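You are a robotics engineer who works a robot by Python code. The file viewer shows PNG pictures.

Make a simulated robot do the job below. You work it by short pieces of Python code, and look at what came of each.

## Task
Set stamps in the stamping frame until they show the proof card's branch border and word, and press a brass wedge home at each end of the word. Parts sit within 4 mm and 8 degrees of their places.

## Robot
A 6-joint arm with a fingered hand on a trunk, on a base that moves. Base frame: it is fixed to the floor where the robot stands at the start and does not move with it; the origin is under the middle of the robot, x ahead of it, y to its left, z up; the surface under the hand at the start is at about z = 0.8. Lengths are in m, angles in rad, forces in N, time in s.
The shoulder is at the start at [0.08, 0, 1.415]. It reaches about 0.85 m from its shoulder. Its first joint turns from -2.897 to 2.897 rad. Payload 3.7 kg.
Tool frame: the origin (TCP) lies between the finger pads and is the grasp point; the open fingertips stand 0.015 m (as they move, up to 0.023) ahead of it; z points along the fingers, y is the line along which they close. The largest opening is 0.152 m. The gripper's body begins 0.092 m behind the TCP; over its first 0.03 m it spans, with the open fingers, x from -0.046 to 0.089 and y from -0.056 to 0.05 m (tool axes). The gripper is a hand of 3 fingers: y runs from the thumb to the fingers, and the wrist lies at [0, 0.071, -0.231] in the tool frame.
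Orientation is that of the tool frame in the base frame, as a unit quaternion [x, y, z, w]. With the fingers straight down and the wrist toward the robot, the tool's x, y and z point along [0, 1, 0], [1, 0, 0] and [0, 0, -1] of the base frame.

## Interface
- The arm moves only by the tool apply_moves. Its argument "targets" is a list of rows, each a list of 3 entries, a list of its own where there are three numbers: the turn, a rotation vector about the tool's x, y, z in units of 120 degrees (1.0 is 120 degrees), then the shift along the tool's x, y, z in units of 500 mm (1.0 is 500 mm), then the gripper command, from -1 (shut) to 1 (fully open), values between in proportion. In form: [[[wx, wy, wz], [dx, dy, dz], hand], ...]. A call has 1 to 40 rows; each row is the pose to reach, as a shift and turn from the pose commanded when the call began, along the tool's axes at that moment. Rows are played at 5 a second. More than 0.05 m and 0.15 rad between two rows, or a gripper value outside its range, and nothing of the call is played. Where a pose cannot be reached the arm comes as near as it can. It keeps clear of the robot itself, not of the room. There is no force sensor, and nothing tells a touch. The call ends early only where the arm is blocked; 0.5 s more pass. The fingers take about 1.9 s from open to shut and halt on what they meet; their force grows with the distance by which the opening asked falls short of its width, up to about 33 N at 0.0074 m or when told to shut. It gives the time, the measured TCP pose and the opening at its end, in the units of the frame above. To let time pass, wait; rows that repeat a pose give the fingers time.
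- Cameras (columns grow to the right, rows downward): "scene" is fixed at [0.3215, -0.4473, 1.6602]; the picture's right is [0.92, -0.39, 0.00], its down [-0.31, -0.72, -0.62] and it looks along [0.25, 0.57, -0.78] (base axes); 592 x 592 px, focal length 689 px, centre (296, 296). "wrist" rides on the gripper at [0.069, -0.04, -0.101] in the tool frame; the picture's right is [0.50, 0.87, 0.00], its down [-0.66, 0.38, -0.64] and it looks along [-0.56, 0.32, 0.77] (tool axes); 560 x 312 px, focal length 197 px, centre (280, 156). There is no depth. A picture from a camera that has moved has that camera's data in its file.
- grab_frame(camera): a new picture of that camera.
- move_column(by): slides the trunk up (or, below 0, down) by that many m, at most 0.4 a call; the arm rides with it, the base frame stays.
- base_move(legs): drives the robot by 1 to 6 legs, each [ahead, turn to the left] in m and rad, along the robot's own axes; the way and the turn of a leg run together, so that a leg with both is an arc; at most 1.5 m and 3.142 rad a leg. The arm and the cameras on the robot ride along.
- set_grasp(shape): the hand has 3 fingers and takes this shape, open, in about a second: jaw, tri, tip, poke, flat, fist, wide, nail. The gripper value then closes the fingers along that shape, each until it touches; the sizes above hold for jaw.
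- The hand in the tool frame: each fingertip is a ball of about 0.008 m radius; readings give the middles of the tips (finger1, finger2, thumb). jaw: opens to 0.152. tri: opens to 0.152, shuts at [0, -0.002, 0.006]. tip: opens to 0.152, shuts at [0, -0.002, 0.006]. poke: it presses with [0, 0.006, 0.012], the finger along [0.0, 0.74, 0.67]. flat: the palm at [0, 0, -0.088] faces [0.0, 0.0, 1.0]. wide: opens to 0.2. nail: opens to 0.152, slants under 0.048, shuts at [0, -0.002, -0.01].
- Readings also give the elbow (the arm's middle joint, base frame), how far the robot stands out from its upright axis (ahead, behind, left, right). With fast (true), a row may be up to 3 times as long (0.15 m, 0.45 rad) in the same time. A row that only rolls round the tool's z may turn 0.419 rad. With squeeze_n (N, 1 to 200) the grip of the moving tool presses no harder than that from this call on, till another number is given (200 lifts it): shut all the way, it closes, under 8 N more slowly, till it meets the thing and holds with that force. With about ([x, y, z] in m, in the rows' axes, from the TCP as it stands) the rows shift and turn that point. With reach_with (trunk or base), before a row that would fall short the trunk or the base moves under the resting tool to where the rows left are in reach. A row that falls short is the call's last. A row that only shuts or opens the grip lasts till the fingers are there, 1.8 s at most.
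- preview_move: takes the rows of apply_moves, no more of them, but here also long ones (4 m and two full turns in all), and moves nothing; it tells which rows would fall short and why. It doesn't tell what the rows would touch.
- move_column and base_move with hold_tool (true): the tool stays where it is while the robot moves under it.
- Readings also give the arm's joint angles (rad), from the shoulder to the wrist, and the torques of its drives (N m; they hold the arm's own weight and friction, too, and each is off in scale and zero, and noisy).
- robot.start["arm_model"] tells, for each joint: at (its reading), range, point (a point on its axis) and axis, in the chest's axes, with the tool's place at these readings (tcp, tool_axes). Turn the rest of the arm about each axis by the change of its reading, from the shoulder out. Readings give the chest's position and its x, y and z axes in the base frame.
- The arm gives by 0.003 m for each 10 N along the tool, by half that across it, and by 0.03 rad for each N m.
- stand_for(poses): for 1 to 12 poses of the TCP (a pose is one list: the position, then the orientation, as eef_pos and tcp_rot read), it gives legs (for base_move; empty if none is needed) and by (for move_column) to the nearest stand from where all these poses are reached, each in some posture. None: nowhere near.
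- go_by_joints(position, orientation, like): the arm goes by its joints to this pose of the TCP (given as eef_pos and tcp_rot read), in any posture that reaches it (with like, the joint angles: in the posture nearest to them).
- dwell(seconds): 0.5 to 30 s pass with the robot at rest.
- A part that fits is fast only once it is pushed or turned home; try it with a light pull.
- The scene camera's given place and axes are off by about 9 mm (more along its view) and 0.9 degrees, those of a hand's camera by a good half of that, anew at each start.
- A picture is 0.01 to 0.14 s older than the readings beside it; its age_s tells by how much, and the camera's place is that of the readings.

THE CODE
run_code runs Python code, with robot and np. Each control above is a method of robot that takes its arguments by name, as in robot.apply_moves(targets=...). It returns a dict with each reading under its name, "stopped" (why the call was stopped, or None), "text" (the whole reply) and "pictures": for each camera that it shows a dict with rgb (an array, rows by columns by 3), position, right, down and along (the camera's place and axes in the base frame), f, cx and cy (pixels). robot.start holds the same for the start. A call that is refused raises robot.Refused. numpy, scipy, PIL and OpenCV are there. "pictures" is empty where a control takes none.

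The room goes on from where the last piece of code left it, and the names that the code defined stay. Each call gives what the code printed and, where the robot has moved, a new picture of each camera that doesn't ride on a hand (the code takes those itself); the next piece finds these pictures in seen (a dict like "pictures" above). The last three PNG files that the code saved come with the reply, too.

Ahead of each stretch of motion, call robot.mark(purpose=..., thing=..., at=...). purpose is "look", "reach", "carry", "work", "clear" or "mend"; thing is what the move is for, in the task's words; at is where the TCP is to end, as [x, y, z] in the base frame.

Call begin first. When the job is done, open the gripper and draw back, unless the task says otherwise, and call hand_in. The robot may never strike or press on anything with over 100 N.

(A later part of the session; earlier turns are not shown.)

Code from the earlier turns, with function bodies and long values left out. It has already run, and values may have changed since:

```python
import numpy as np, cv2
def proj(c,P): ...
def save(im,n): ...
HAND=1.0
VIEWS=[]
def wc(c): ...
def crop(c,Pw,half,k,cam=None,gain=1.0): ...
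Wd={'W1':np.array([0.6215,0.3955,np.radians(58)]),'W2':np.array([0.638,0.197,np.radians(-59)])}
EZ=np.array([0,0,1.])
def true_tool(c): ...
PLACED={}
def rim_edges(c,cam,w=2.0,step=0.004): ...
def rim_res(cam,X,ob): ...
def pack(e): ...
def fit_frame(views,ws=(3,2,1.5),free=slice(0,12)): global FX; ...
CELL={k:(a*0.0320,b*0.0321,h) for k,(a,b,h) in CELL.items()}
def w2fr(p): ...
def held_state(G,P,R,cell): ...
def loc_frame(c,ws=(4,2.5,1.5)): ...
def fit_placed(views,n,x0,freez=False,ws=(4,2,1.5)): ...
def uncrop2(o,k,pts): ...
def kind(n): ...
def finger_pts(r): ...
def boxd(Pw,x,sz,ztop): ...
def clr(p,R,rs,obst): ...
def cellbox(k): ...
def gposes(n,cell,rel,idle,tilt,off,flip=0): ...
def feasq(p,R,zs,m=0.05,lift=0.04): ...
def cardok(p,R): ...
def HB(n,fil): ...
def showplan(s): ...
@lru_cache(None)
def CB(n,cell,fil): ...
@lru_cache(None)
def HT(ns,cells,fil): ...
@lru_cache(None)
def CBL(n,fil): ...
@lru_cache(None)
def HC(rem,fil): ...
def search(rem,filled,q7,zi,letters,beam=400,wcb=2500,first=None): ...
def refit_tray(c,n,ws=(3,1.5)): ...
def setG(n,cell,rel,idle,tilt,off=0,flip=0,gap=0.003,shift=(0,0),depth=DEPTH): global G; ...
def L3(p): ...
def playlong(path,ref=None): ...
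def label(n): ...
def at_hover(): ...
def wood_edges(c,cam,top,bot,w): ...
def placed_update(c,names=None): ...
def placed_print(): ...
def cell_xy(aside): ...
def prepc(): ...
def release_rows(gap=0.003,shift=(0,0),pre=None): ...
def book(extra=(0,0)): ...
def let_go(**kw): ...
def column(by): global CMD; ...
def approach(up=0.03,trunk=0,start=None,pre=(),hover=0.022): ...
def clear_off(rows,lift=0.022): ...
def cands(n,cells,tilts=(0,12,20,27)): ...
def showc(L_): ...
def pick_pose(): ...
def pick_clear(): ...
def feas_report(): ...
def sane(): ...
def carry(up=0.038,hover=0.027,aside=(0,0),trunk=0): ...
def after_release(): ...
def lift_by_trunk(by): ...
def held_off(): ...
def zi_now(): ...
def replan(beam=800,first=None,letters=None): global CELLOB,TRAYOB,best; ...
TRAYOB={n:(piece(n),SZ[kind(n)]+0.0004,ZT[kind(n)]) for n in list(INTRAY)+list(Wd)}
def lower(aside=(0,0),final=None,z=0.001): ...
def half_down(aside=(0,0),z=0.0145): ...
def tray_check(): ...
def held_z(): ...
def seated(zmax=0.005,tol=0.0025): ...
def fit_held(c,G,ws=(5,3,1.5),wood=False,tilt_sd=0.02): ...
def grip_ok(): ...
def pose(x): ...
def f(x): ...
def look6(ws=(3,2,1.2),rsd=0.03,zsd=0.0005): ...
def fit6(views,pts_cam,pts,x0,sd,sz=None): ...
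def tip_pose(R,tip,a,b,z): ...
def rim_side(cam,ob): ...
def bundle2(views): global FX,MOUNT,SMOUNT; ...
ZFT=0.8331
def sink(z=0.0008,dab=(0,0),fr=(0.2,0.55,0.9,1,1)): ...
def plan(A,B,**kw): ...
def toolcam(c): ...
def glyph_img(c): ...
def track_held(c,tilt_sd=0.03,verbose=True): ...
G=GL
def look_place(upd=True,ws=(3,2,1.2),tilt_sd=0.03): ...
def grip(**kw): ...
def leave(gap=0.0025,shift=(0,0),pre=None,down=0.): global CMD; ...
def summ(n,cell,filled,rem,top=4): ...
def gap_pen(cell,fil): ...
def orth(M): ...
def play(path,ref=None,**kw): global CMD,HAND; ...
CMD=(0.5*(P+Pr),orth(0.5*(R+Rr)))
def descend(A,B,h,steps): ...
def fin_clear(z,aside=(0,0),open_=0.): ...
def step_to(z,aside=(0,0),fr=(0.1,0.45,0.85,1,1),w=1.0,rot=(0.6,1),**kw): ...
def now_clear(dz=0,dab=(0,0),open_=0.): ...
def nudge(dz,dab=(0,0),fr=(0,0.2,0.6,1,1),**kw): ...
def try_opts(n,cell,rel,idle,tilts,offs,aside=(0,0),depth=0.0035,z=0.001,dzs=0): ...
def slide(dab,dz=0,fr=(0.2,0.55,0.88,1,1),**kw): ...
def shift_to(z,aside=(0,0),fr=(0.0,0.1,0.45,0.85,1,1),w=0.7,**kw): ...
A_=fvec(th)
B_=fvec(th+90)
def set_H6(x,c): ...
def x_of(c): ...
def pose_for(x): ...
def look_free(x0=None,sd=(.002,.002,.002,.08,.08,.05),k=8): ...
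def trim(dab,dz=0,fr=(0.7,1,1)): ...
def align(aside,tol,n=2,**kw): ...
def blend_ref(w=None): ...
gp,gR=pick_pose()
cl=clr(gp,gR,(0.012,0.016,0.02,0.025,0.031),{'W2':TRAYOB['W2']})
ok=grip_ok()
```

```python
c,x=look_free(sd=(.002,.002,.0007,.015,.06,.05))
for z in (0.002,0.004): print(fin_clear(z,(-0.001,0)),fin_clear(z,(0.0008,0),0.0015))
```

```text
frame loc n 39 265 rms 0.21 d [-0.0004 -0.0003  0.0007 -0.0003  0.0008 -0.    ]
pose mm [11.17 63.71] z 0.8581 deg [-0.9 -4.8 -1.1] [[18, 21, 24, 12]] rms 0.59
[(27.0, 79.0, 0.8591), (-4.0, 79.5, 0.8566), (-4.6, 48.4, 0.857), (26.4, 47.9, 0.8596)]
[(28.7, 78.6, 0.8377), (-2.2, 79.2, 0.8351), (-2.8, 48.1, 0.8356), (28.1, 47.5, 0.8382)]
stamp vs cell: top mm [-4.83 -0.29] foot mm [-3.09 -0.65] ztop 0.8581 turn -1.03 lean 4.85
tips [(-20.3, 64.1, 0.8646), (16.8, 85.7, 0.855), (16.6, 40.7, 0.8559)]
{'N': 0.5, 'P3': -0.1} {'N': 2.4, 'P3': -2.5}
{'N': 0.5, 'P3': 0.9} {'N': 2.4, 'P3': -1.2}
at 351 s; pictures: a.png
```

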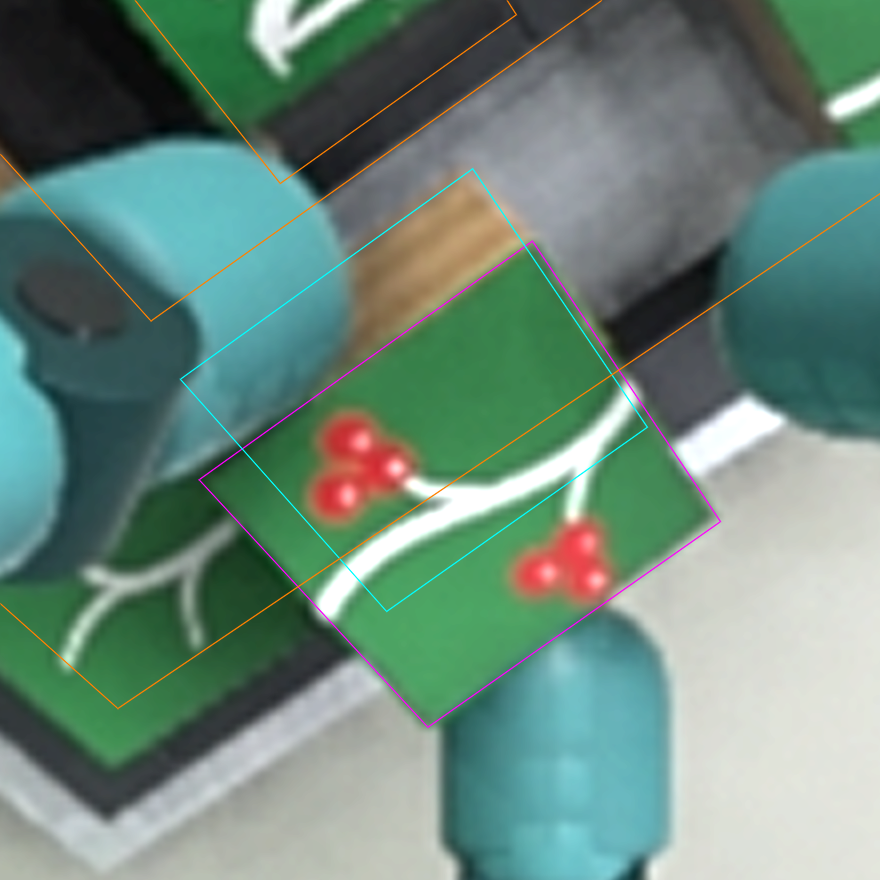

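```python
c=shift_to(0.014,aside=(-0.0028,0.0),fr=(0.05,0.3,0.7,0.95,1),w=0.3,tilt_sd=0.1)
ok=held_z()>ZFT+0.012 and align((-0.001,-0.0001),(0.0013,0.0004),tilt_sd=0.1); print(ok,now_clear(-0.010),now_clear(-0.010,(0.002,0),0.0015))
```

```text
t 352.2 stopped None lag mm [-0.1 -0.4 -0. ] [ 0.    -0.001  0.002] w 0.0349 q [0.654, 0.569, 0.0, 1.478, -0.398, -1.559, -2.906] chest z 1.2641
torques [-0.75, 13.25, -0.54, 4.44, -0.39, 0.37, -0.21] tips [[0.0214, 0.0128, 0.0065], [-0.0226, 0.0131, 0.0062], [-0.0004, -0.026, 0.0058]]
frame loc n 36 242 rms 0.20 d [-0.0002 -0.      0.0002 -0.0004  0.0005 -0.0001]
held: edges [18 21 12  8] 15 shift mm [ 0.06  0.15 -0.07] turn deg [-0.27 -1.63  0.17] rms 0.41
  (outline) stamp vs cell: top mm [-3.47  0.37] foot mm [-1.12 -0.04] ztop 0.8470 turn 0.19 lean 6.52
pattern: shift mm [ 0.    0.   -0.02] turn deg [-0.07  0.08  0.09] rms 0.03
stamp vs cell: top mm [-3.44  0.23] foot mm [-1.72 -0.12] ztop 0.8473 turn 0.07 lean 4.81
True {'N': -1.2} {'N': 0.6, 'P3': 1.3}
at 352 s; pictures: scene, a.png
```

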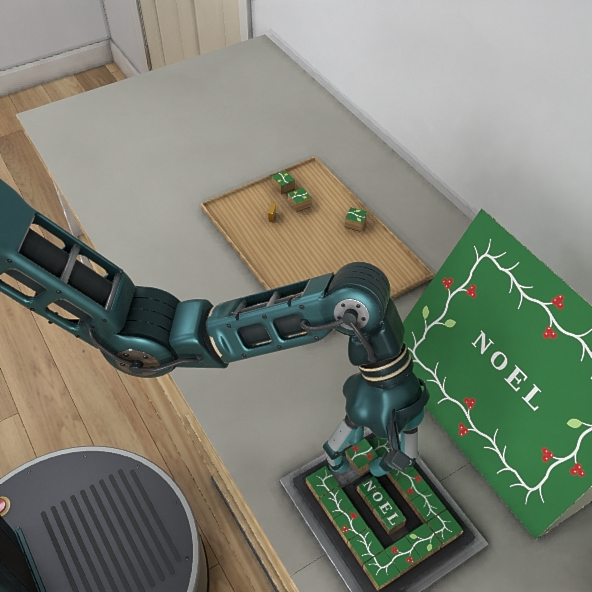

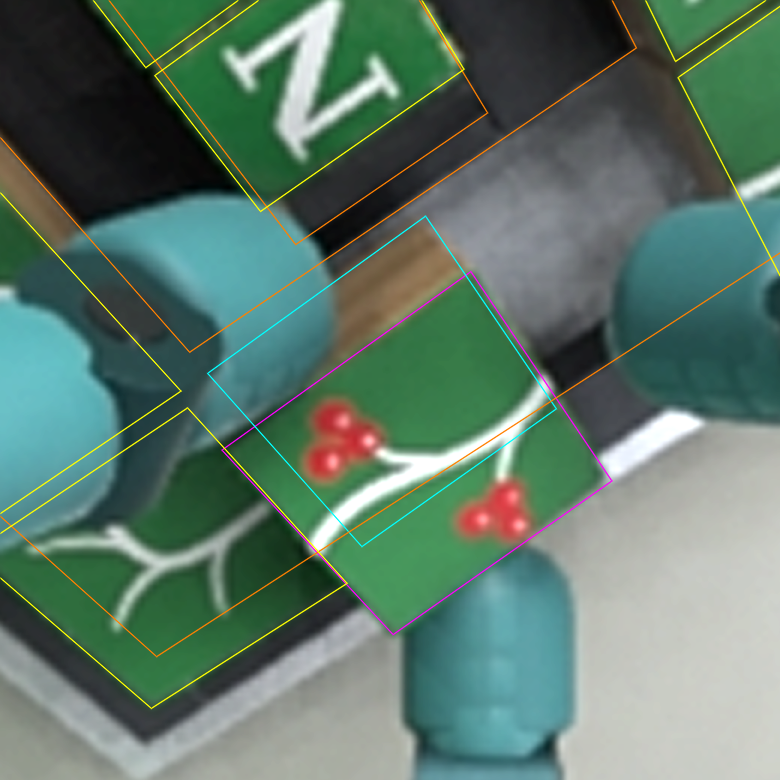

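```python
p,R=CMD; steps=[(0,0,-0.002),(0.0002,0,-0.005),(0.0015,0,-0.008),(0.003,0,-0.0105),(0.004,0,-0.011),(0.004,0,-0.011)]
r=play([(p+a*A_+b*B_+z*EZ,R,HAND) for a,b,z in steps]); print(r['joint torques'],r['fingertips'])
c,x=look_free(sd=(.002,.002,.001,.06,.08,.05)); print(now_clear(),now_clear(open_=0.0016))
```

```text
t 353.4 stopped None lag mm [-0.8  1.3 -0.4] [-0.001  0.001  0.002] w 0.0349 q [0.649, 0.565, 0.0, 1.44, -0.401, -1.524, -2.885] chest z 1.2641
[-0.59, 14.05, -0.6, 4.9, -0.25, 0.42, -0.17] [[0.0214, 0.0128, 0.0065], [-0.0226, 0.0131, 0.0062], [-0.0004, -0.026, 0.0058]]
frame loc n 31 244 rms 0.22 d [ 0.0002 -0.0001 -0.0004  0.0002  0.0009 -0.0007]
pose mm [16.37 64.73] z 0.8368 deg [0.1 2.7 0.2] [[19, 21, 22, 1]] rms 0.58
[(31.9, 80.3, 0.8361), (0.8, 80.2, 0.8376), (0.9, 49.1, 0.8375), (32.0, 49.2, 0.836)]
[(30.8, 80.4, 0.8146), (-0.2, 80.3, 0.8161), (-0.1, 49.2, 0.816), (30.9, 49.3, 0.8146)]
stamp vs cell: top mm [0.37 0.73] foot mm [-0.63  0.76] ztop 0.8368 turn 0.20 lean 2.73
tips [(-15.2, 64.5, 0.843), (21.5, 86.7, 0.8333), (22.1, 41.7, 0.8343)]
{'N': 2.1, 'P3': 0.3} {'N': 2.3, 'P3': -0.6}
at 353 s; pictures: scene, a.png
```

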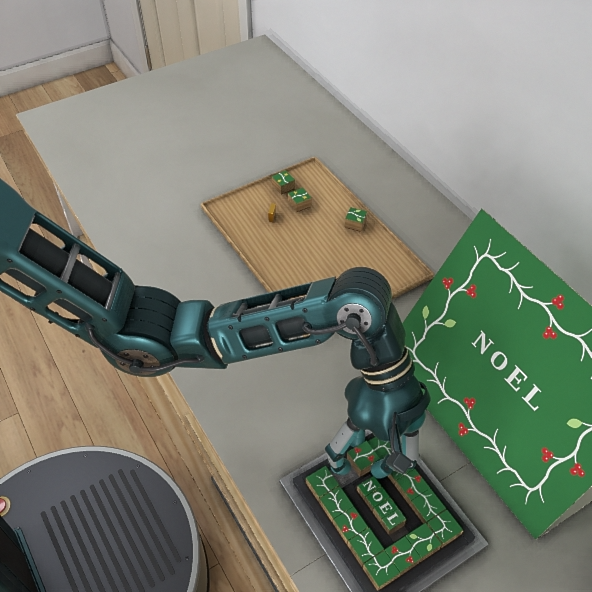

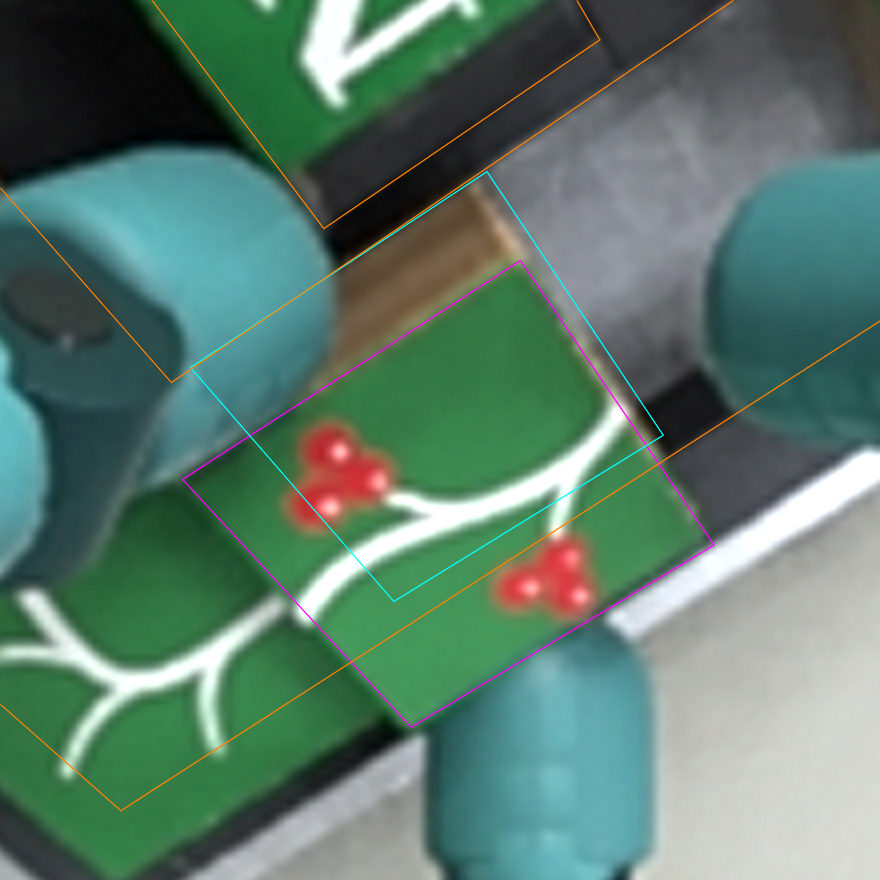

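```python
c=leave(gap=0.0018,pre=(0.0003,-0.0007),down=0.0008)
x6,_=fit6([VIEWS[-1]],None,None,np.r_[w2fr(PLACED['B2']),ZFT,0,0,0],np.array([.002,.002,.003,.1,.1,.05]))
replan(100)
try_opts('F1','L2',0,'th',(13,16,20),(-0.005,-0.003,-0.001),aside=(0.0,0.0),z=0.003,depth=0.003)
```

```text
t 355.9 stopped None lag mm [-0.9 -0.3 -1.1] [ 0.    -0.001  0.001] w 0.0431 q [0.651, 0.586, 0.0, 1.471, -0.4, -1.569, -2.908] chest z 1.264
frame loc n 37 264 rms 0.22 d [-0.0002  0.      0.     -0.0003  0.0007 -0.0008]
B2 at frame mm [17.05 63.59] turn -0.12 z 0.8331 edges [[15, 17, 11, 0]] rms 0.32
placed: N(-0.4,1.6,0.2) O(-0.1,1.3,0.3) C2(0.0,0.7,-0.1) E(0.3,1.6,0.1) C4(0.7,0.5,-0.1) B3(-0.5,0.4,0.4) F2(-0.8,0.4,-0.1) L(0.1,1.9,0.1) B1(0.3,-0.2,0.2) B4(-0.0,0.4,0.1) P2(0.8,0.3,-0.0) P1(0.2,1.0,0.2) P4(-0.3,-0.5,-0.0) P3(-0.4,-1.0,0.0) C3(0.3,-0.5,0.9) C1(0.1,-0.3,0.0) B2(1.1,-0.4,-0.1)
pose mm [17.11 63.63] z 0.8331 deg [-0.3 -0.9 -0.4] [[19, 21, 15]] rms 0.27
[(32.8, 79.1, 0.8332), (1.7, 79.3, 0.8327), (1.4, 48.2, 0.8329), (32.5, 48.0, 0.8334)]
[(33.1, 79.0, 0.8117), (2.0, 79.2, 0.8112), (1.8, 48.1, 0.8114), (32.9, 47.9, 0.8119)]
cost 58.4
F1 -> L2  flip   0 rel   0 idle th tilt 27 off  0  q7 -1.8 -> 2.0 trunk 1.26 1.26  clear 4.0 -2.5
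W1 -> wL  flip   0 rel 270 idle f1 tilt 12 off  0  q7 2.0 -> 1.8 trunk 1.26 1.26  clear 4.0 -4.0
W2 -> wR  flip 180 rel  90 idle f2 tilt 12 off  0  q7 1.6 -> 2.7 trunk 1.32 1.32  clear 4.0 -4.0
F1 L2 0 th t 13 o -0.005 [True, True, True, True] [np.float64(-1.75), np.float64(2.3)] {} {'N': 0.3, 'P4': -0.6, 'B2': 0.6}
F1 L2 0 th t 13 o -0.003 [True, True, True, True] [np.float64(-1.74), np.float64(2.3)] {} {'N': -1.5, 'P4': 0.9, 'B2': 0.6}
F1 L2 0 th t 13 o -0.001 [True, True, True, True] [np.float64(-1.73), np.float64(2.3)] {} {'N': -3.2, 'P4': 2.5, 'B2': 0.6}
F1 L2 0 th t 16 o -0.005 [True, True, True, True] [np.float64(-1.73), np.float64(2.27)] {} {'N': 0.3, 'P4': -1.0, 'B2': 2.7}
F1 L2 0 th t 16 o -0.003 [True, True, True, True] [np.float64(-1.72), np.float64(2.27)] {} {'N': -1.5, 'P4': 0.5, 'B2': 2.7}
F1 L2 0 th t 16 o -0.001 [True, True, True, True] [np.float64(-1.71), np.float64(2.27)] {} {'N': -3.2, 'P4': 1.9, 'B2': 2.7}
F1 L2 0 th t 20 o -0.005 [True, True, True, True] [np.float64(-1.69), np.float64(2.23)] {} {'N': 0.3, 'P4': -1.6}
F1 L2 0 th t 20 o -0.003 [True, True, True, True] [np.float64(-1.68), np.float64(2.23)] {} {'N': -1.6, 'P4': -0.2}
F1 L2 0 th t 20 o -0.001 [True, True, True, True] [np.float64(-1.68), np.float64(2.23)] {} {'N': -3.2, 'P4': 1.2}
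at 356 s; pictures: scene, b.png
```

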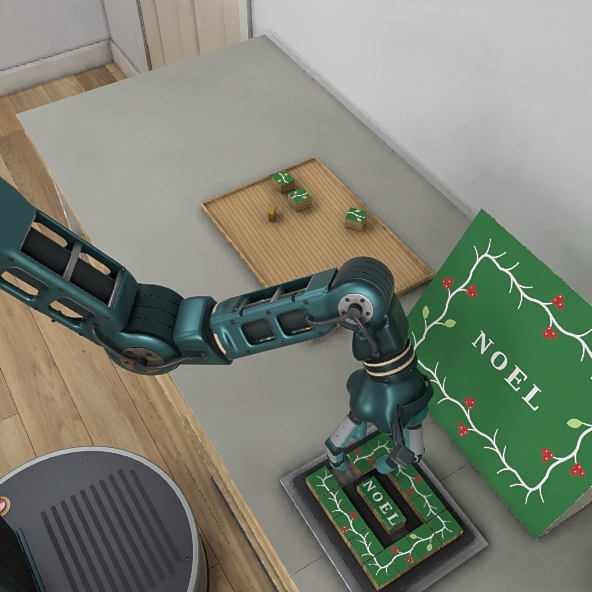

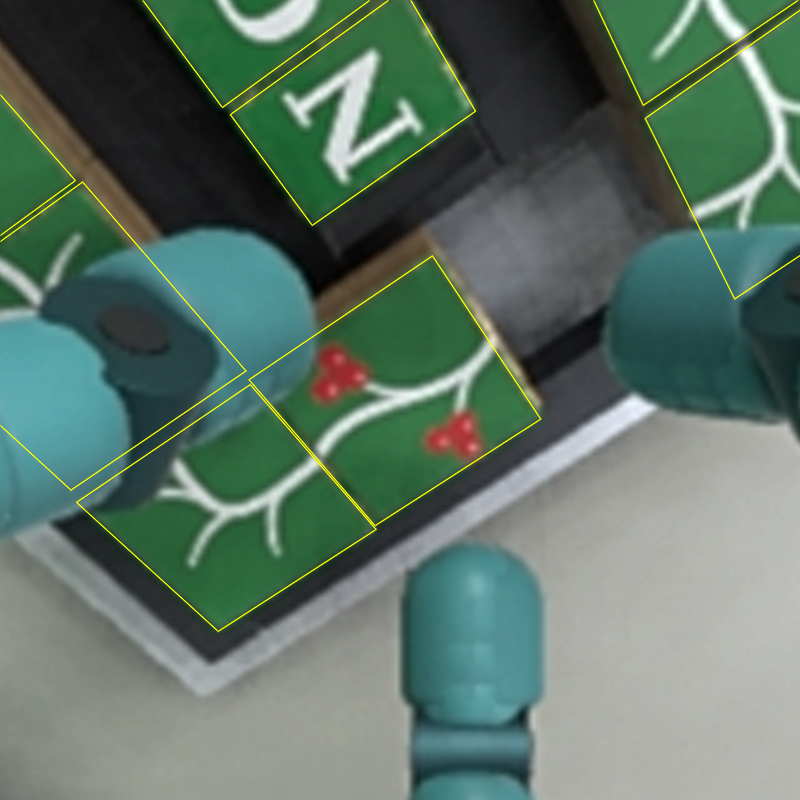

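```python
CELL['L2']=(-0.0153,0.0639,0)
setG('F1','L2',0,'th',16,off=-0.0045,depth=0.0035); tray_check(); feas_report()
c=approach(up=0.008); print(sane(),pick_clear())
```

```text
not fully seen in place: {}
pick 0 ([-0.24, 0.96, 0.0, 0.52, -0.97, -1.19, -1.72], True, [0.164, 0.791, 1.096])
pick 0.04 ([-0.24, 0.92, 0.0, 0.75, -0.91, -1.3, -1.89], True, [0.166, 0.831, 1.085])
place 0 ([1.05, 0.34, 0.0, 1.71, 0.8, -1.45, 2.27], True, [0.117, 0.796, 0.953])
place 0.04 ([1.05, 0.38, 0.0, 1.8, 0.79, -1.55, 2.36], True, [0.137, 0.836, 0.96])
tray {} frame {'N': -0.8, 'P4': -1.6, 'B2': -0.4}
plan rows 14 card 0.042 low(mid) 0.829 elbow 1.001 bad [] qend [-0.24  0.93  0.    0.67 -0.93 -1.26 -1.83]
t 359.0 stopped None lag mm [-0.5  0.   0.4] [-0.002  0.001  0.   ] w 0.0446 q [-0.241, 0.916, 0.0, 0.691, -0.927, -1.264, -1.836] chest z 1.2641
localize n 50 rms 0.38 d [ 0.0002 -0.0001 -0.0003  0.0004 -0.0006  0.0007]
F1 refit mm [ 0.03 -0.  ] deg 0.22 edges [13  9 17 15] rms 0.48
hover offset mm [-1.1 -0.3 22.5] rot [ 0.0005  0.0019 -0.0032]
True {}
at 359 s; pictures: scene, a.png
```

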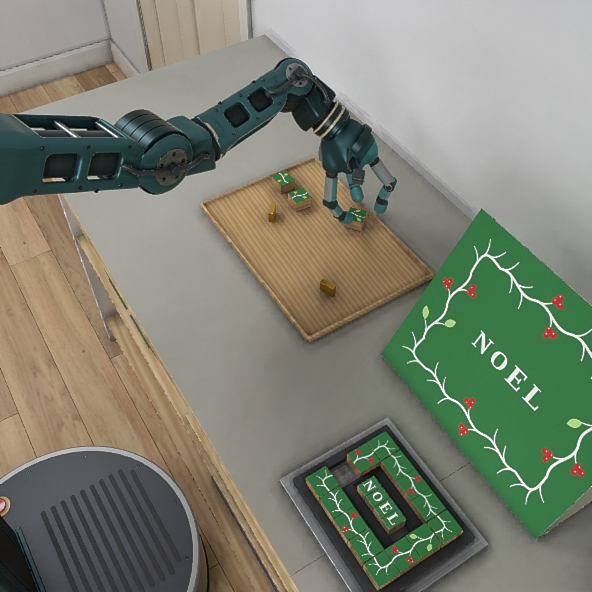

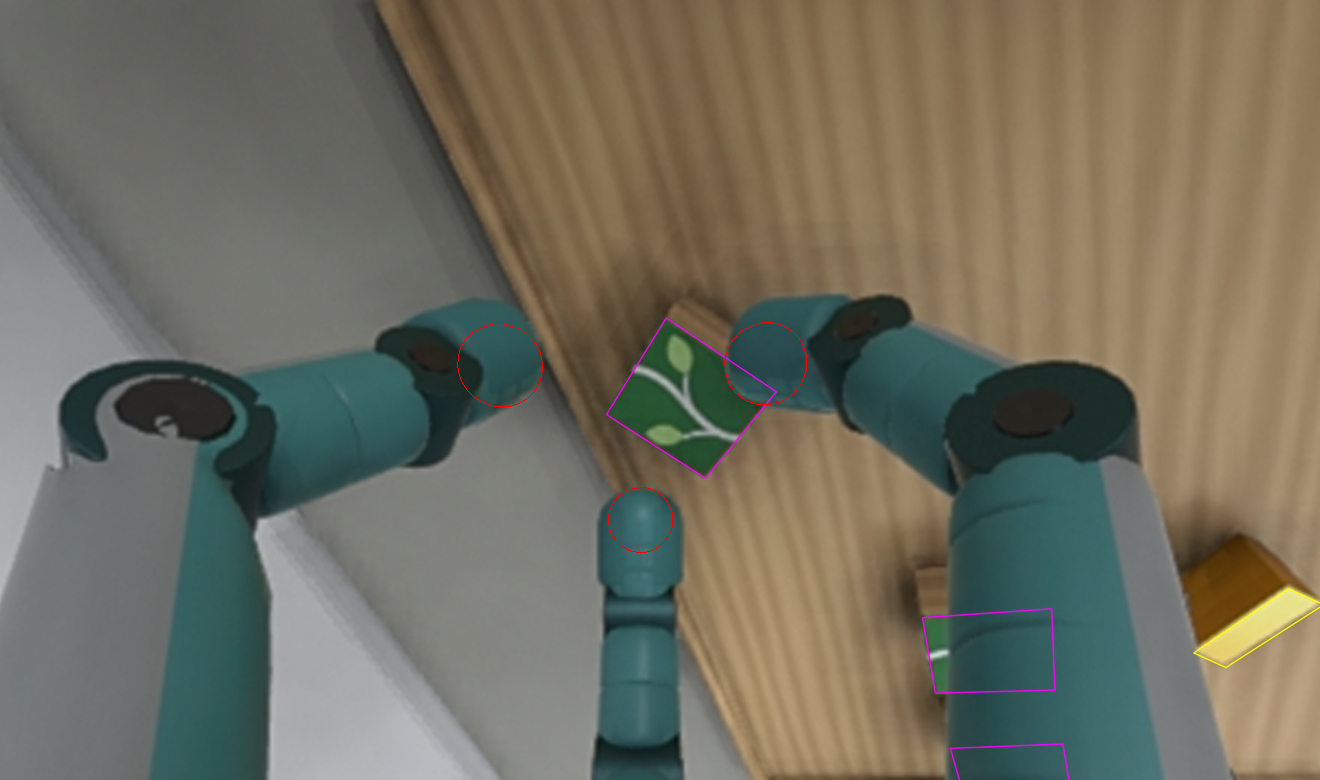

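```python
c=grip(sq=0.0038,squeeze_n=18)
ok=grip_ok(); print(ok)
if ok: c=carry(hover=0.0265)
```

```text
t 361.6 stopped None lag mm [-1.  -0.9  0.5] [-0.001 -0.002 -0.003] w 0.033 q [-0.239, 0.935, 0.0, 0.565, -0.956, -1.192, -1.749] chest z 1.2641
localize n 6 rms 0.00 d [0. 0. 0. 0. 0. 0.]
grip err mm [-1.1 -0.6  0. ] [ 0.001  -0.0005  0.0033] tips [[0.0228, 0.0132, 0.0069], [-0.0243, 0.0134, 0.0069], [-0.0005, -0.0265, 0.0068]]
held: edges [19 21 15 21] 0 shift mm [ 1.02 -0.69 -0.13] turn deg [ 0.08 -0.89  0.28] rms 0.41
True
plan rows 45 card 0.042 low(mid) 0.829 elbow 0.955 bad [] qend [ 1.05  0.37  0.    1.77  0.78 -1.52  2.34]
plan rows 38 card 0.042 low(mid) 0.829 elbow 0.955 bad [] qend [ 1.05  0.37  0.    1.77  0.78 -1.52  2.34]
t 369.7 stopped None lag mm [ 1.1 -1.8 -1.5] [-0.    -0.003 -0.006] w 0.0331 q [1.054, 0.37, 0.0, 1.759, 0.785, -1.52, 2.323] chest z 1.2641
frame loc n 33 266 rms 0.34 d [ 0.0004  0.0008 -0.0003 -0.0009  0.0006  0.0009]
held: edges [19 11 12 12] 8 shift mm [0.1  0.2  0.01] turn deg [ 0.31  1.38 -0.68] rms 0.51
  (outline) stamp vs cell: top mm [ 0.01 -1.29] foot mm [-0.52 -1.17] ztop 0.8583 turn -0.35 lean 1.49
pattern: shift mm [0.32 0.06 0.23] turn deg [0.83 2.38 0.78] rms 0.11
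stamp vs cell: top mm [ 0.27 -1.31] foot mm [-0.63 -1.01] ztop 0.8584 turn 1.12 lean 2.59
placed: N(-0.3,1.6,0.3) O(0.1,1.1,0.2) C2(0.0,0.7,-0.1) E(0.2,1.6,-0.1) C4(0.7,0.5,-0.1) B3(-0.5,0.4,0.4) F2(-0.8,0.4,-0.1) L(-0.0,1.9,0.1) B1(0.3,-0.2,0.2) B4(-0.3,0.3,0.1) P2(0.4,0.5,-0.1) P1(0.2,1.0,0.2) P4(-0.3,-0.5,-0.0) P3(0.4,-1.2,0.0) C3(0.2,-0.4,0.8) C1(0.2,-0.3,-0.0) B2(1.1,-0.4,-0.3)
at 370 s; pictures: scene, b.png, a.png
```

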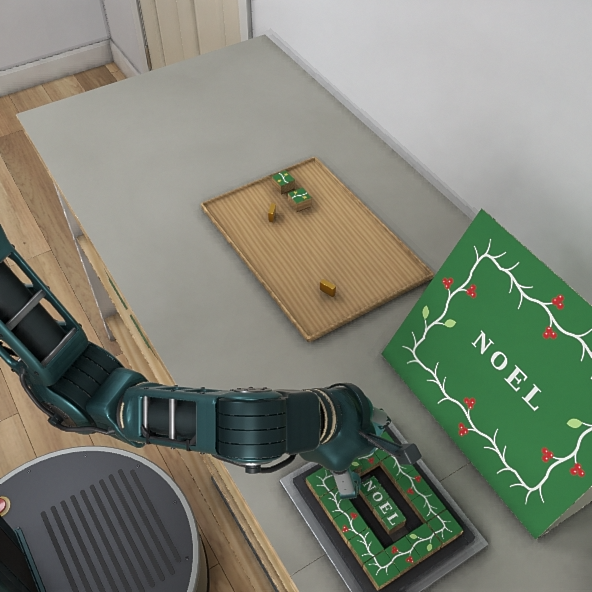

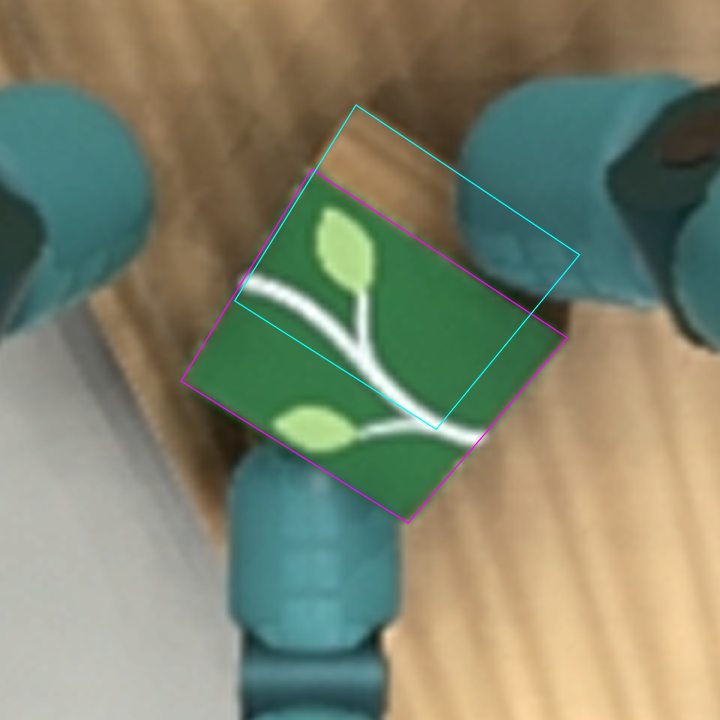

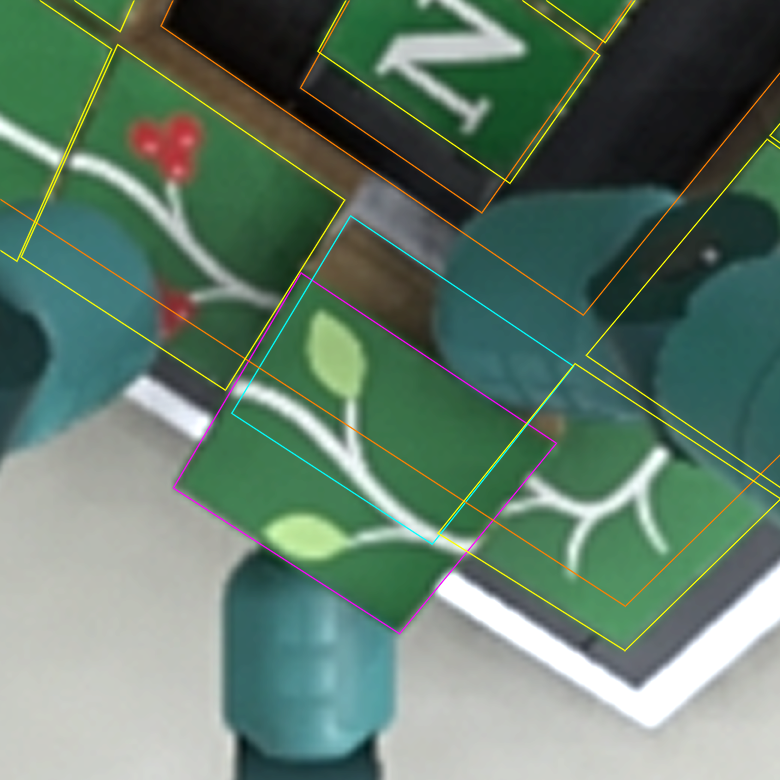

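```python
P,R=true_tool(VIEWS[-1]); Hp=G['H']; G['H0']=G['ref'][1]; Ho=fit_held(VIEWS[-1],G,ws=(3,2,1.2),wood=True,tilt_sd=0.03)
G['H']=(0.5*(Hp[0]+Ho[0]),orth(Hp[1]+Ho[1])); G['ref']=(VIEWS[-1],G['H'])
c=step_to(0.0243,fr=(0.4,1,1),w=0.5)
ok=align((0,0),(0.0005,0.001)); print(ok,held_z())
if ok: c=sink(z=0.0132,fr=(0.15,0.5,0.9,1,1))
```

```text
held: edges [19 11 12 12] 8 shift mm [0.1  0.2  0.01] turn deg [ 0.31  1.38 -0.68] rms 0.51
t 370.6 stopped None lag mm [ 0.1 -0.4 -0.8] [-0.003 -0.003 -0.005] w 0.034 q [1.063, 0.347, 0.0, 1.777, 0.808, -1.494, 2.306] chest z 1.2641
frame loc n 35 259 rms 0.18 d [ 0.0001 -0.0001 -0.0003  0.0003 -0.      0.0001]
held: edges [17 11 12 12] 5 shift mm [-0.15 -0.2  -0.02] turn deg [ 0.05  0.55 -0.92] rms 0.39
  (outline) stamp vs cell: top mm [-0.08 -0.46] foot mm [-0.31 -0.44] ztop 0.8571 turn -0.79 lean 0.64
pattern: shift mm [-0.22 -0.16 -0.04] turn deg [-0.08 -0.23 -1.12] rms 0.07
stamp vs cell: top mm [-0.2  -0.44] foot mm [-0.15 -0.47] ztop 0.8572 turn -0.99 lean 0.17
True 0.8571698907438543
t 371.9 stopped None lag mm [-0.   0.4  0.4] [-0.002 -0.002 -0.004] w 0.0339 q [1.063, 0.335, 0.0, 1.756, 0.81, -1.471, 2.283] chest z 1.2641
torques [-0.03, 10.26, -0.57, 4.67, 0.67, 0.51, -0.22] tips [[0.0219, 0.0134, 0.0059], [-0.022, 0.013, 0.006], [0.0002, -0.0248, 0.0061]]
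frame loc n 32 270 rms 0.20 d [ 0.0001 -0.0002 -0.0005  0.0008  0.0007  0.0012]
held: edges [18  8 13 10] 3 shift mm [-0.26  0.02 -0.02] turn deg [-0.15  0.26 -0.91] rms 0.38
  (outline) stamp vs cell: top mm [-0.45  0.58] foot mm [-0.58  0.53] ztop 0.8472 turn -0.78 lean 0.40
pattern: shift mm [-0.25  0.01  0.  ] turn deg [-0.2  -0.13 -0.82] rms 0.07
stamp vs cell: top mm [-0.46  0.59] foot mm [-0.46  0.51] ztop 0.8473 turn -0.69 lean 0.21
at 372 s; pictures: scene, a.png
```

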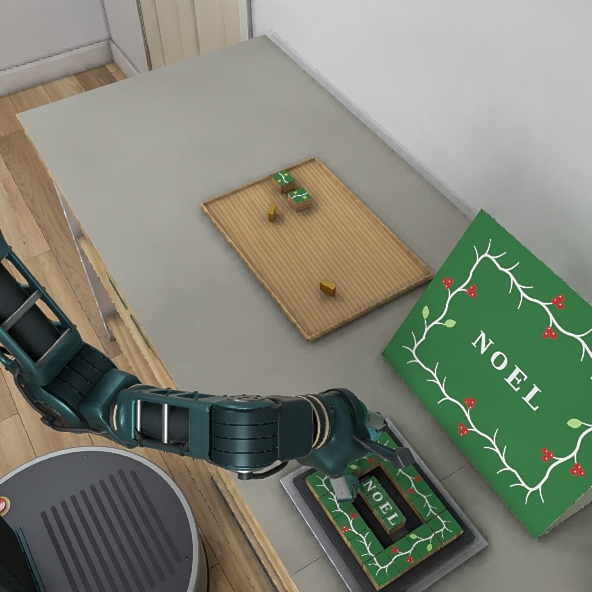

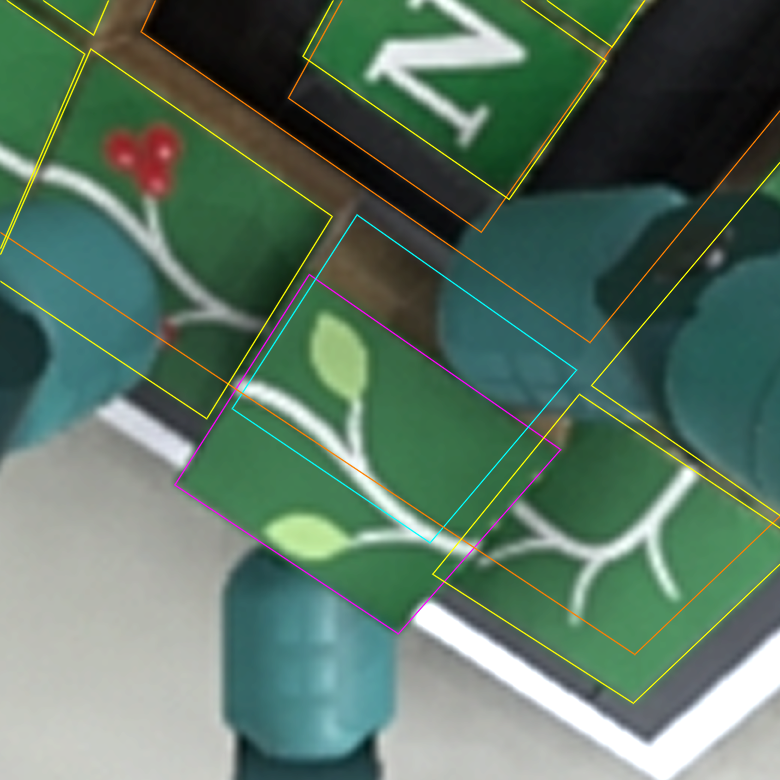

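```python
c=step_to(0.0122,aside=(0,0),fr=(0.4,1,1),w=1.0)
ok=held_z()>ZFT+0.0105 and align((0,0),(0.0008,0.0004)); print(ok,held_z())
for z in (0.003,0.005): print(z,fin_clear(z),fin_clear(z,open_=0.0016))
if ok: c=sink(z=0.004,fr=(0.2,0.55,0.9,1,1)); c,x=look_free(); print(now_clear(),now_clear(open_=0.0016))
```

```text
t 372.8 stopped None lag mm [ 0.5 -0.5 -1.5] [-0.     0.002 -0.001] w 0.0342 q [1.065, 0.337, 0.0, 1.742, 0.817, -1.47, 2.269] chest z 1.2641
frame loc n 30 274 rms 0.21 d [ 0.0001  0.0002 -0.0002 -0.0001  0.0009  0.0013]
held: edges [19  7 13  8] 0 shift mm [-0.28  0.04  0.03] turn deg [ 0.04  0.12 -0.74] rms 0.30
  (outline) stamp vs cell: top mm [ 0.26 -0.12] foot mm [ 0.16 -0.08] ztop 0.8448 turn -0.15 lean 0.28
pattern: shift mm [-0.29  0.04  0.05] turn deg [-0.14 -0.44 -0.83] rms 0.07
stamp vs cell: top mm [ 0.21 -0.11] foot mm [ 0.33 -0.14] ztop 0.8449 turn -0.24 lean 0.32
True 0.8448852030261547
0.003 {'N': -0.2, 'P4': -0.3, 'B2': 2.1} {'N': -0.0, 'P4': -1.1, 'B2': 2.6}
0.005 {'N': -0.2, 'P4': 1.1} {'N': 0.0, 'P4': 0.3}
t 373.9 stopped None lag mm [-0.2 -0.2 -1.7] [-0.     0.002 -0.001] w 0.0339 q [1.065, 0.326, 0.0, 1.726, 0.819, -1.452, 2.248] chest z 1.2641
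torques [-0.72, 10.2, -0.62, 4.37, 0.62, 0.6, -0.24] tips [[0.0219, 0.0134, 0.0059], [-0.022, 0.013, 0.006], [0.0002, -0.0248, 0.0061]]
frame loc n 29 293 rms 0.24 d [-0.0005  0.0006 -0.0002 -0.0003  0.0004  0.0007]
held: edges [18  4 11 20] 0 shift mm [-0.41 -0.11  0.04] turn deg [ 0.33 -0.79 -0.44] rms 0.47
  (outline) stamp vs cell: top mm [-0.47  0.55] foot mm [-0.24  0.72] ztop 0.8365 turn 0.17 lean 0.79
pattern: shift mm [-0.22  0.   -0.02] turn deg [-0.12  0.04 -0.66] rms 0.07
stamp vs cell: top mm [-0.22  0.66] foot mm [-0.29  0.66] ztop 0.8364 turn -0.05 lean 0.19
frame loc n 27 288 rms 0.23 d [-0.0005  0.0006 -0.0001 -0.0003  0.0004  0.0008]
pose mm [-15.73  64.9 ] z 0.8357 deg [ 1.5 -0.9  0.1] [[18, 3, 24, 19]] rms 0.52
[(-0.2, 80.5, 0.8364), (-31.3, 80.4, 0.8359), (-31.2, 49.3, 0.8351), (-0.1, 49.4, 0.8356)]
[(0.1, 81.1, 0.8149), (-31.0, 81.0, 0.8144), (-30.9, 49.9, 0.8136), (0.2, 50.0, 0.8141)]
stamp vs cell: top mm [-0.43  1.  ] foot mm [-0.08  1.57] ztop 0.8357 turn 0.10 lean 1.80
tips [(-21.1, 42.0, 0.8333), (-21.0, 85.9, 0.8329), (15.4, 64.1, 0.844)]
{'N': 0.5, 'P4': -0.4, 'B2': 2.7} {'N': 0.6, 'P4': -1.2}
at 374 s; pictures: scene, a.png
```

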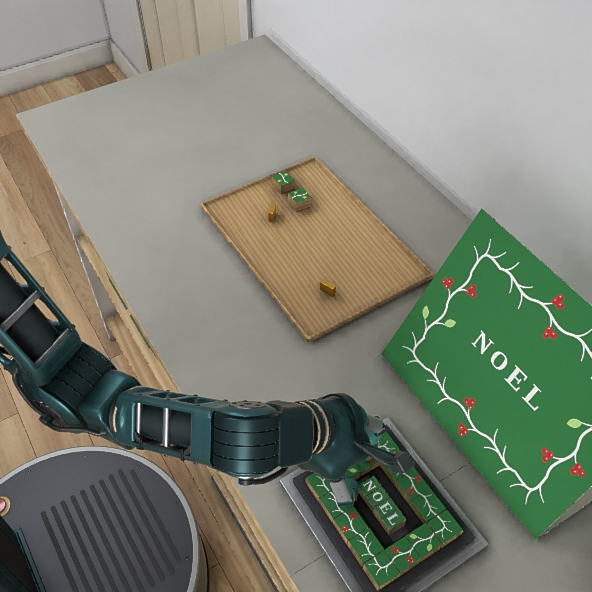

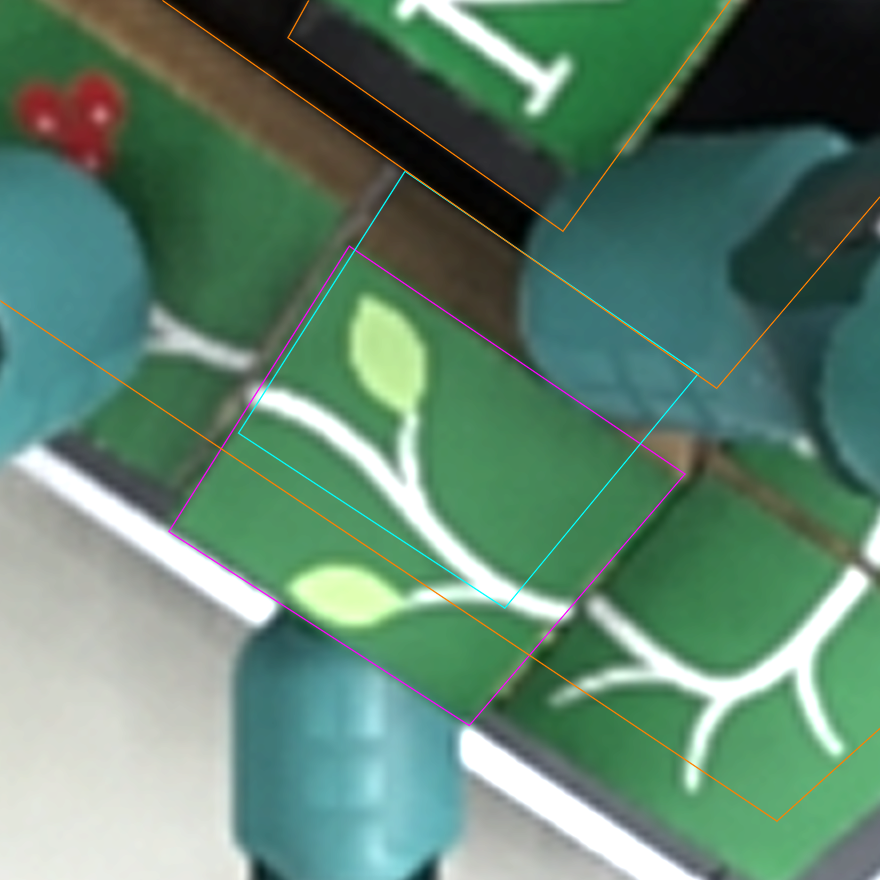

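```python
c=leave(gap=0.0018,shift=(0.0004,0))
x6,_=fit6([VIEWS[-1]],None,None,np.r_[w2fr(PLACED['F1']),ZFT,0,0,0],np.array([.002,.002,.003,.1,.1,.05]))
save(cv2.resize(c['rgb'],None,fx=2.5,fy=2.5,interpolation=cv2.INTER_CUBIC),'a.png')
```

```text
t 376.0 stopped None lag mm [-0.8  1.4  1.1] [-0.     0.002 -0.   ] w 0.0413 q [1.061, 0.349, 0.0, 1.775, 0.812, -1.499, 2.302] chest z 1.2641
frame loc n 33 278 rms 0.27 d [-0.0005  0.0001 -0.0007  0.0006  0.      0.0012]
F1 at frame mm [-16.52  63.5 ] turn 0.21 z 0.8331 edges [[16, 0, 7, 17]] rms 0.26
placed: N(-0.1,1.5,0.5) O(-0.0,1.1,0.3) C2(0.0,0.7,-0.1) E(0.1,1.6,-0.2) C4(0.7,0.5,-0.1) B3(-0.5,0.4,0.4) F2(-0.8,0.4,-0.1) L(-0.0,1.9,0.1) B1(0.3,-0.2,0.2) B4(-0.4,0.3,0.1) P2(0.3,0.6,-0.1) P1(0.2,1.0,0.2) P4(-0.3,-0.5,-0.0) P3(0.4,-1.3,0.1) C3(-0.1,-0.4,0.6) C1(0.2,-0.3,-0.0) B2(1.1,-0.3,-0.2) F1(-1.2,-0.4,0.2)
pose mm [-16.57  63.53] z 0.8331 deg [-0.3 -0.6  0.1] [[19, 0, 10, 20]] rms 0.24
[(-1.0, 79.1, 0.8332), (-32.1, 79.1, 0.8328), (-32.1, 48.0, 0.833), (-1.0, 48.0, 0.8333)]
[(-0.8, 79.0, 0.8117), (-31.9, 79.0, 0.8113), (-31.9, 47.9, 0.8115), (-0.8, 47.9, 0.8118)]
at 376 s; pictures: scene, b.png, a.png
```

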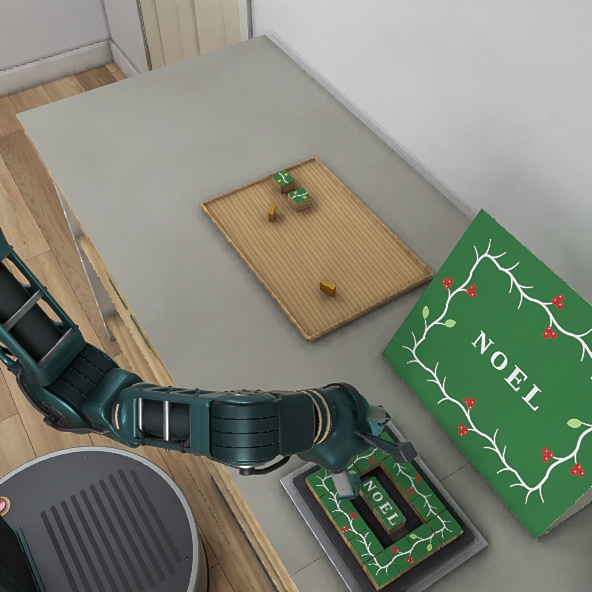

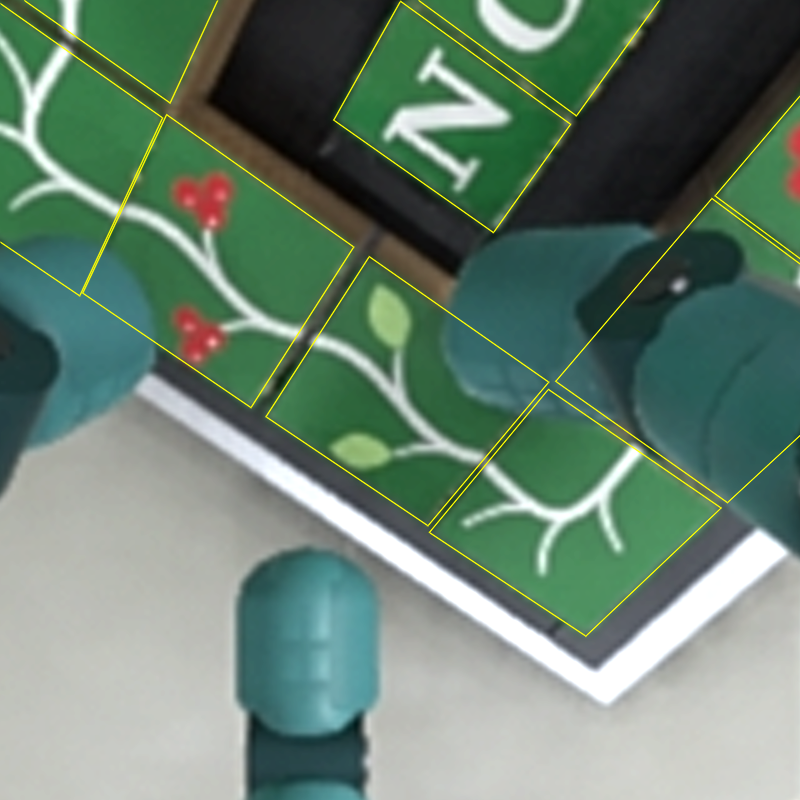

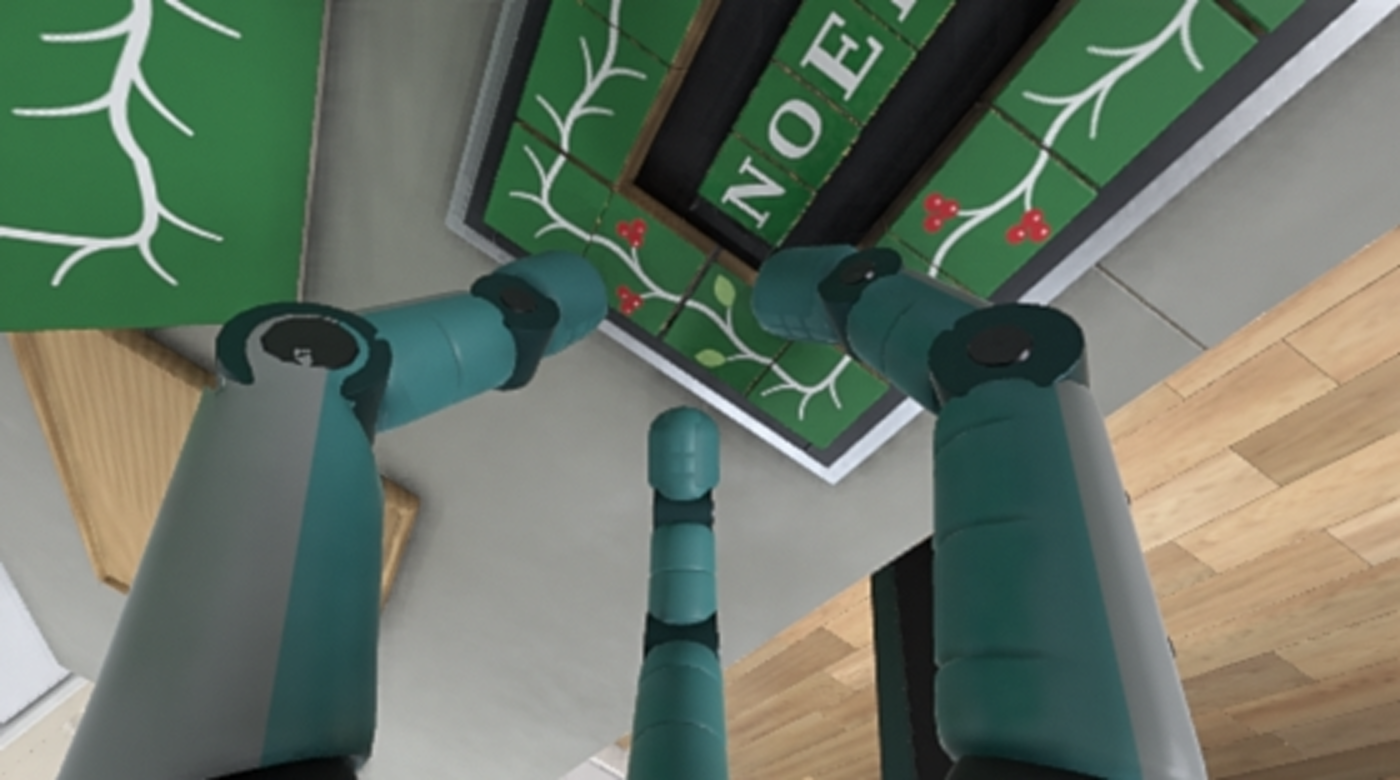

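```python
def wedge_views(w,nmax=8):
    out=[]
    for i,v in enumerate(VIEWS):
        cam=wc(v); Pw=np.r_[Wd[w][:2],0.818]; u=proj(cam,Pw); dist=np.linalg.norm(Pw-cam['position'])
        if not(15<u[0]<545 and 15<u[1]<297) or (Pw-cam['position'])@cam['along']<0 or dist>0.25: continue
        x0,y0=u.astype(int); patch_=v['rgb'][y0-12:y0+13,x0-12:x0+13].astype(int)
        gold=((patch_[...,0]-patch_[...,2])>0.62*patch_[...,0])&(patch_[...,0]>50)
        d=(cam['position']-Pw)/dist; h=Wd[w][2]
        out.append((int(gold.sum()),i,v['tag'],round(dist,3),np.round([d@[np.cos(h),np.sin(h),0],d@[-np.sin(h),np.cos(h),0],d[2]],2).tolist()))
    return sorted(out,reverse=True)
for w in ('W1','W2'):
    print(w,Wd[w]); 
    for o_ in wedge_views(w)[:16]: print('  ',o_)
```

```text
W1 [0.62252582 0.39641091 0.99058434]
   (566, 4, 'N hover', np.float64(0.214), [-0.55, -0.39, 0.74])
   (556, 97, 'P3 grip', np.float64(0.202), [-0.4, -0.75, 0.52])
   (552, 131, 'F1 grip', np.float64(0.201), [-0.31, -0.74, 0.59])
   (540, 34, 'C4 grip', np.float64(0.121), [-0.41, 0.05, 0.91])
   (515, 107, 'C3 grip', np.float64(0.209), [-0.17, -0.8, 0.58])
   (514, 65, 'B1 hover', np.float64(0.182), [0.33, -0.63, 0.71])
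   (511, 33, 'C4 hover', np.float64(0.139), [-0.36, 0.03, 0.93])
   (509, 66, 'B1 grip', np.float64(0.169), [0.4, -0.66, 0.64])
   (501, 76, 'P2 hover', np.float64(0.149), [0.11, -0.7, 0.7])
   (487, 130, 'F1 hover', np.float64(0.214), [-0.29, -0.69, 0.66])
   (474, 96, 'P3 hover', np.float64(0.213), [-0.36, -0.71, 0.6])
   (459, 106, 'C3 hover', np.float64(0.223), [-0.17, -0.75, 0.64])
   (355, 84, 'P1 grip', np.float64(0.149), [0.59, -0.18, 0.79])
   (210, 38, 'B3 hover', np.float64(0.212), [-0.69, -0.58, 0.43])
   (191, 83, 'P1 hover', np.float64(0.168), [0.51, -0.17, 0.84])
   (171, 77, 'P2 grip', np.float64(0.137), [0.12, -0.79, 0.61])
W2 [ 0.6387227   0.19800562 -1.0597178 ]
   (565, 77, 'P2 grip', np.float64(0.192), [-0.48, 0.76, 0.43])
   (503, 76, 'P2 hover', np.float64(0.204), [-0.47, 0.72, 0.51])
   (493, 20, 'E hover', np.float64(0.211), [0.17, 0.75, 0.64])
   (491, 27, 'E grip', np.float64(0.201), [0.18, 0.8, 0.58])
   (490, 107, 'C3 grip', np.float64(0.177), [-0.09, 0.73, 0.68])
   (490, 26, 'E hover', np.float64(0.21), [0.17, 0.75, 0.64])
   (490, 6, 'N grip', np.float64(0.131), [-0.37, 0.17, 0.91])
   (488, 124, 'B2 grip', np.float64(0.159), [0.48, 0.46, 0.75])
   (487, 106, 'C3 hover', np.float64(0.191), [-0.08, 0.67, 0.74])
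   (478, 59, 'L grip', np.float64(0.123), [0.02, 0.03, 1.0])
   (427, 5, 'N hover2', np.float64(0.155), [-0.33, 0.16, 0.93])
   (414, 58, 'L hover', np.float64(0.141), [0.02, 0.01, 1.0])
   (399, 28, 'E lifted', np.float64(0.239), [0.15, 0.67, 0.73])
   (397, 71, 'B4 hover', np.float64(0.165), [0.4, -0.32, 0.86])
   (392, 7, 'N lifted', np.float64(0.168), [-0.29, 0.14, 0.95])
   (388, 123, 'B2 hover', np.float64(0.176), [0.43, 0.4, 0.81])
at 376 s; pictures: none, as the robot has not moved
```

```python
def sheet(items,half=32,k=6,cols=3,fn=None,gain=1.4):
    ims=[]
    for it in items:
        v,Pw=it[:2]; im,o=crop(v,Pw,half,k,gain=gain)
        if fn: fn(im,v,k,o,it)
        cv2.putText(im,str(v.get('tag')),(4,16),cv2.FONT_HERSHEY_SIMPLEX,0.5,(255,255,255),1); ims.append(im)
    while len(ims)%cols: ims.append(np.zeros_like(ims[0]))
    return np.vstack([np.hstack(ims[i:i+cols]) for i in range(0,len(ims),cols)])
I1=[34,33,4,66,76,107,84,97,131]; I2=[6,59,71,124,77,107,27,123,72]
save(sheet([(VIEWS[i],np.r_[Wd['W1'][:2],0.818]) for i in I1]),'a.png'); save(sheet([(VIEWS[i],np.r_[Wd['W2'][:2],0.818]) for i in I2]),'b.png')
```

```text
at 376 s; pictures: a.png, b.png
```

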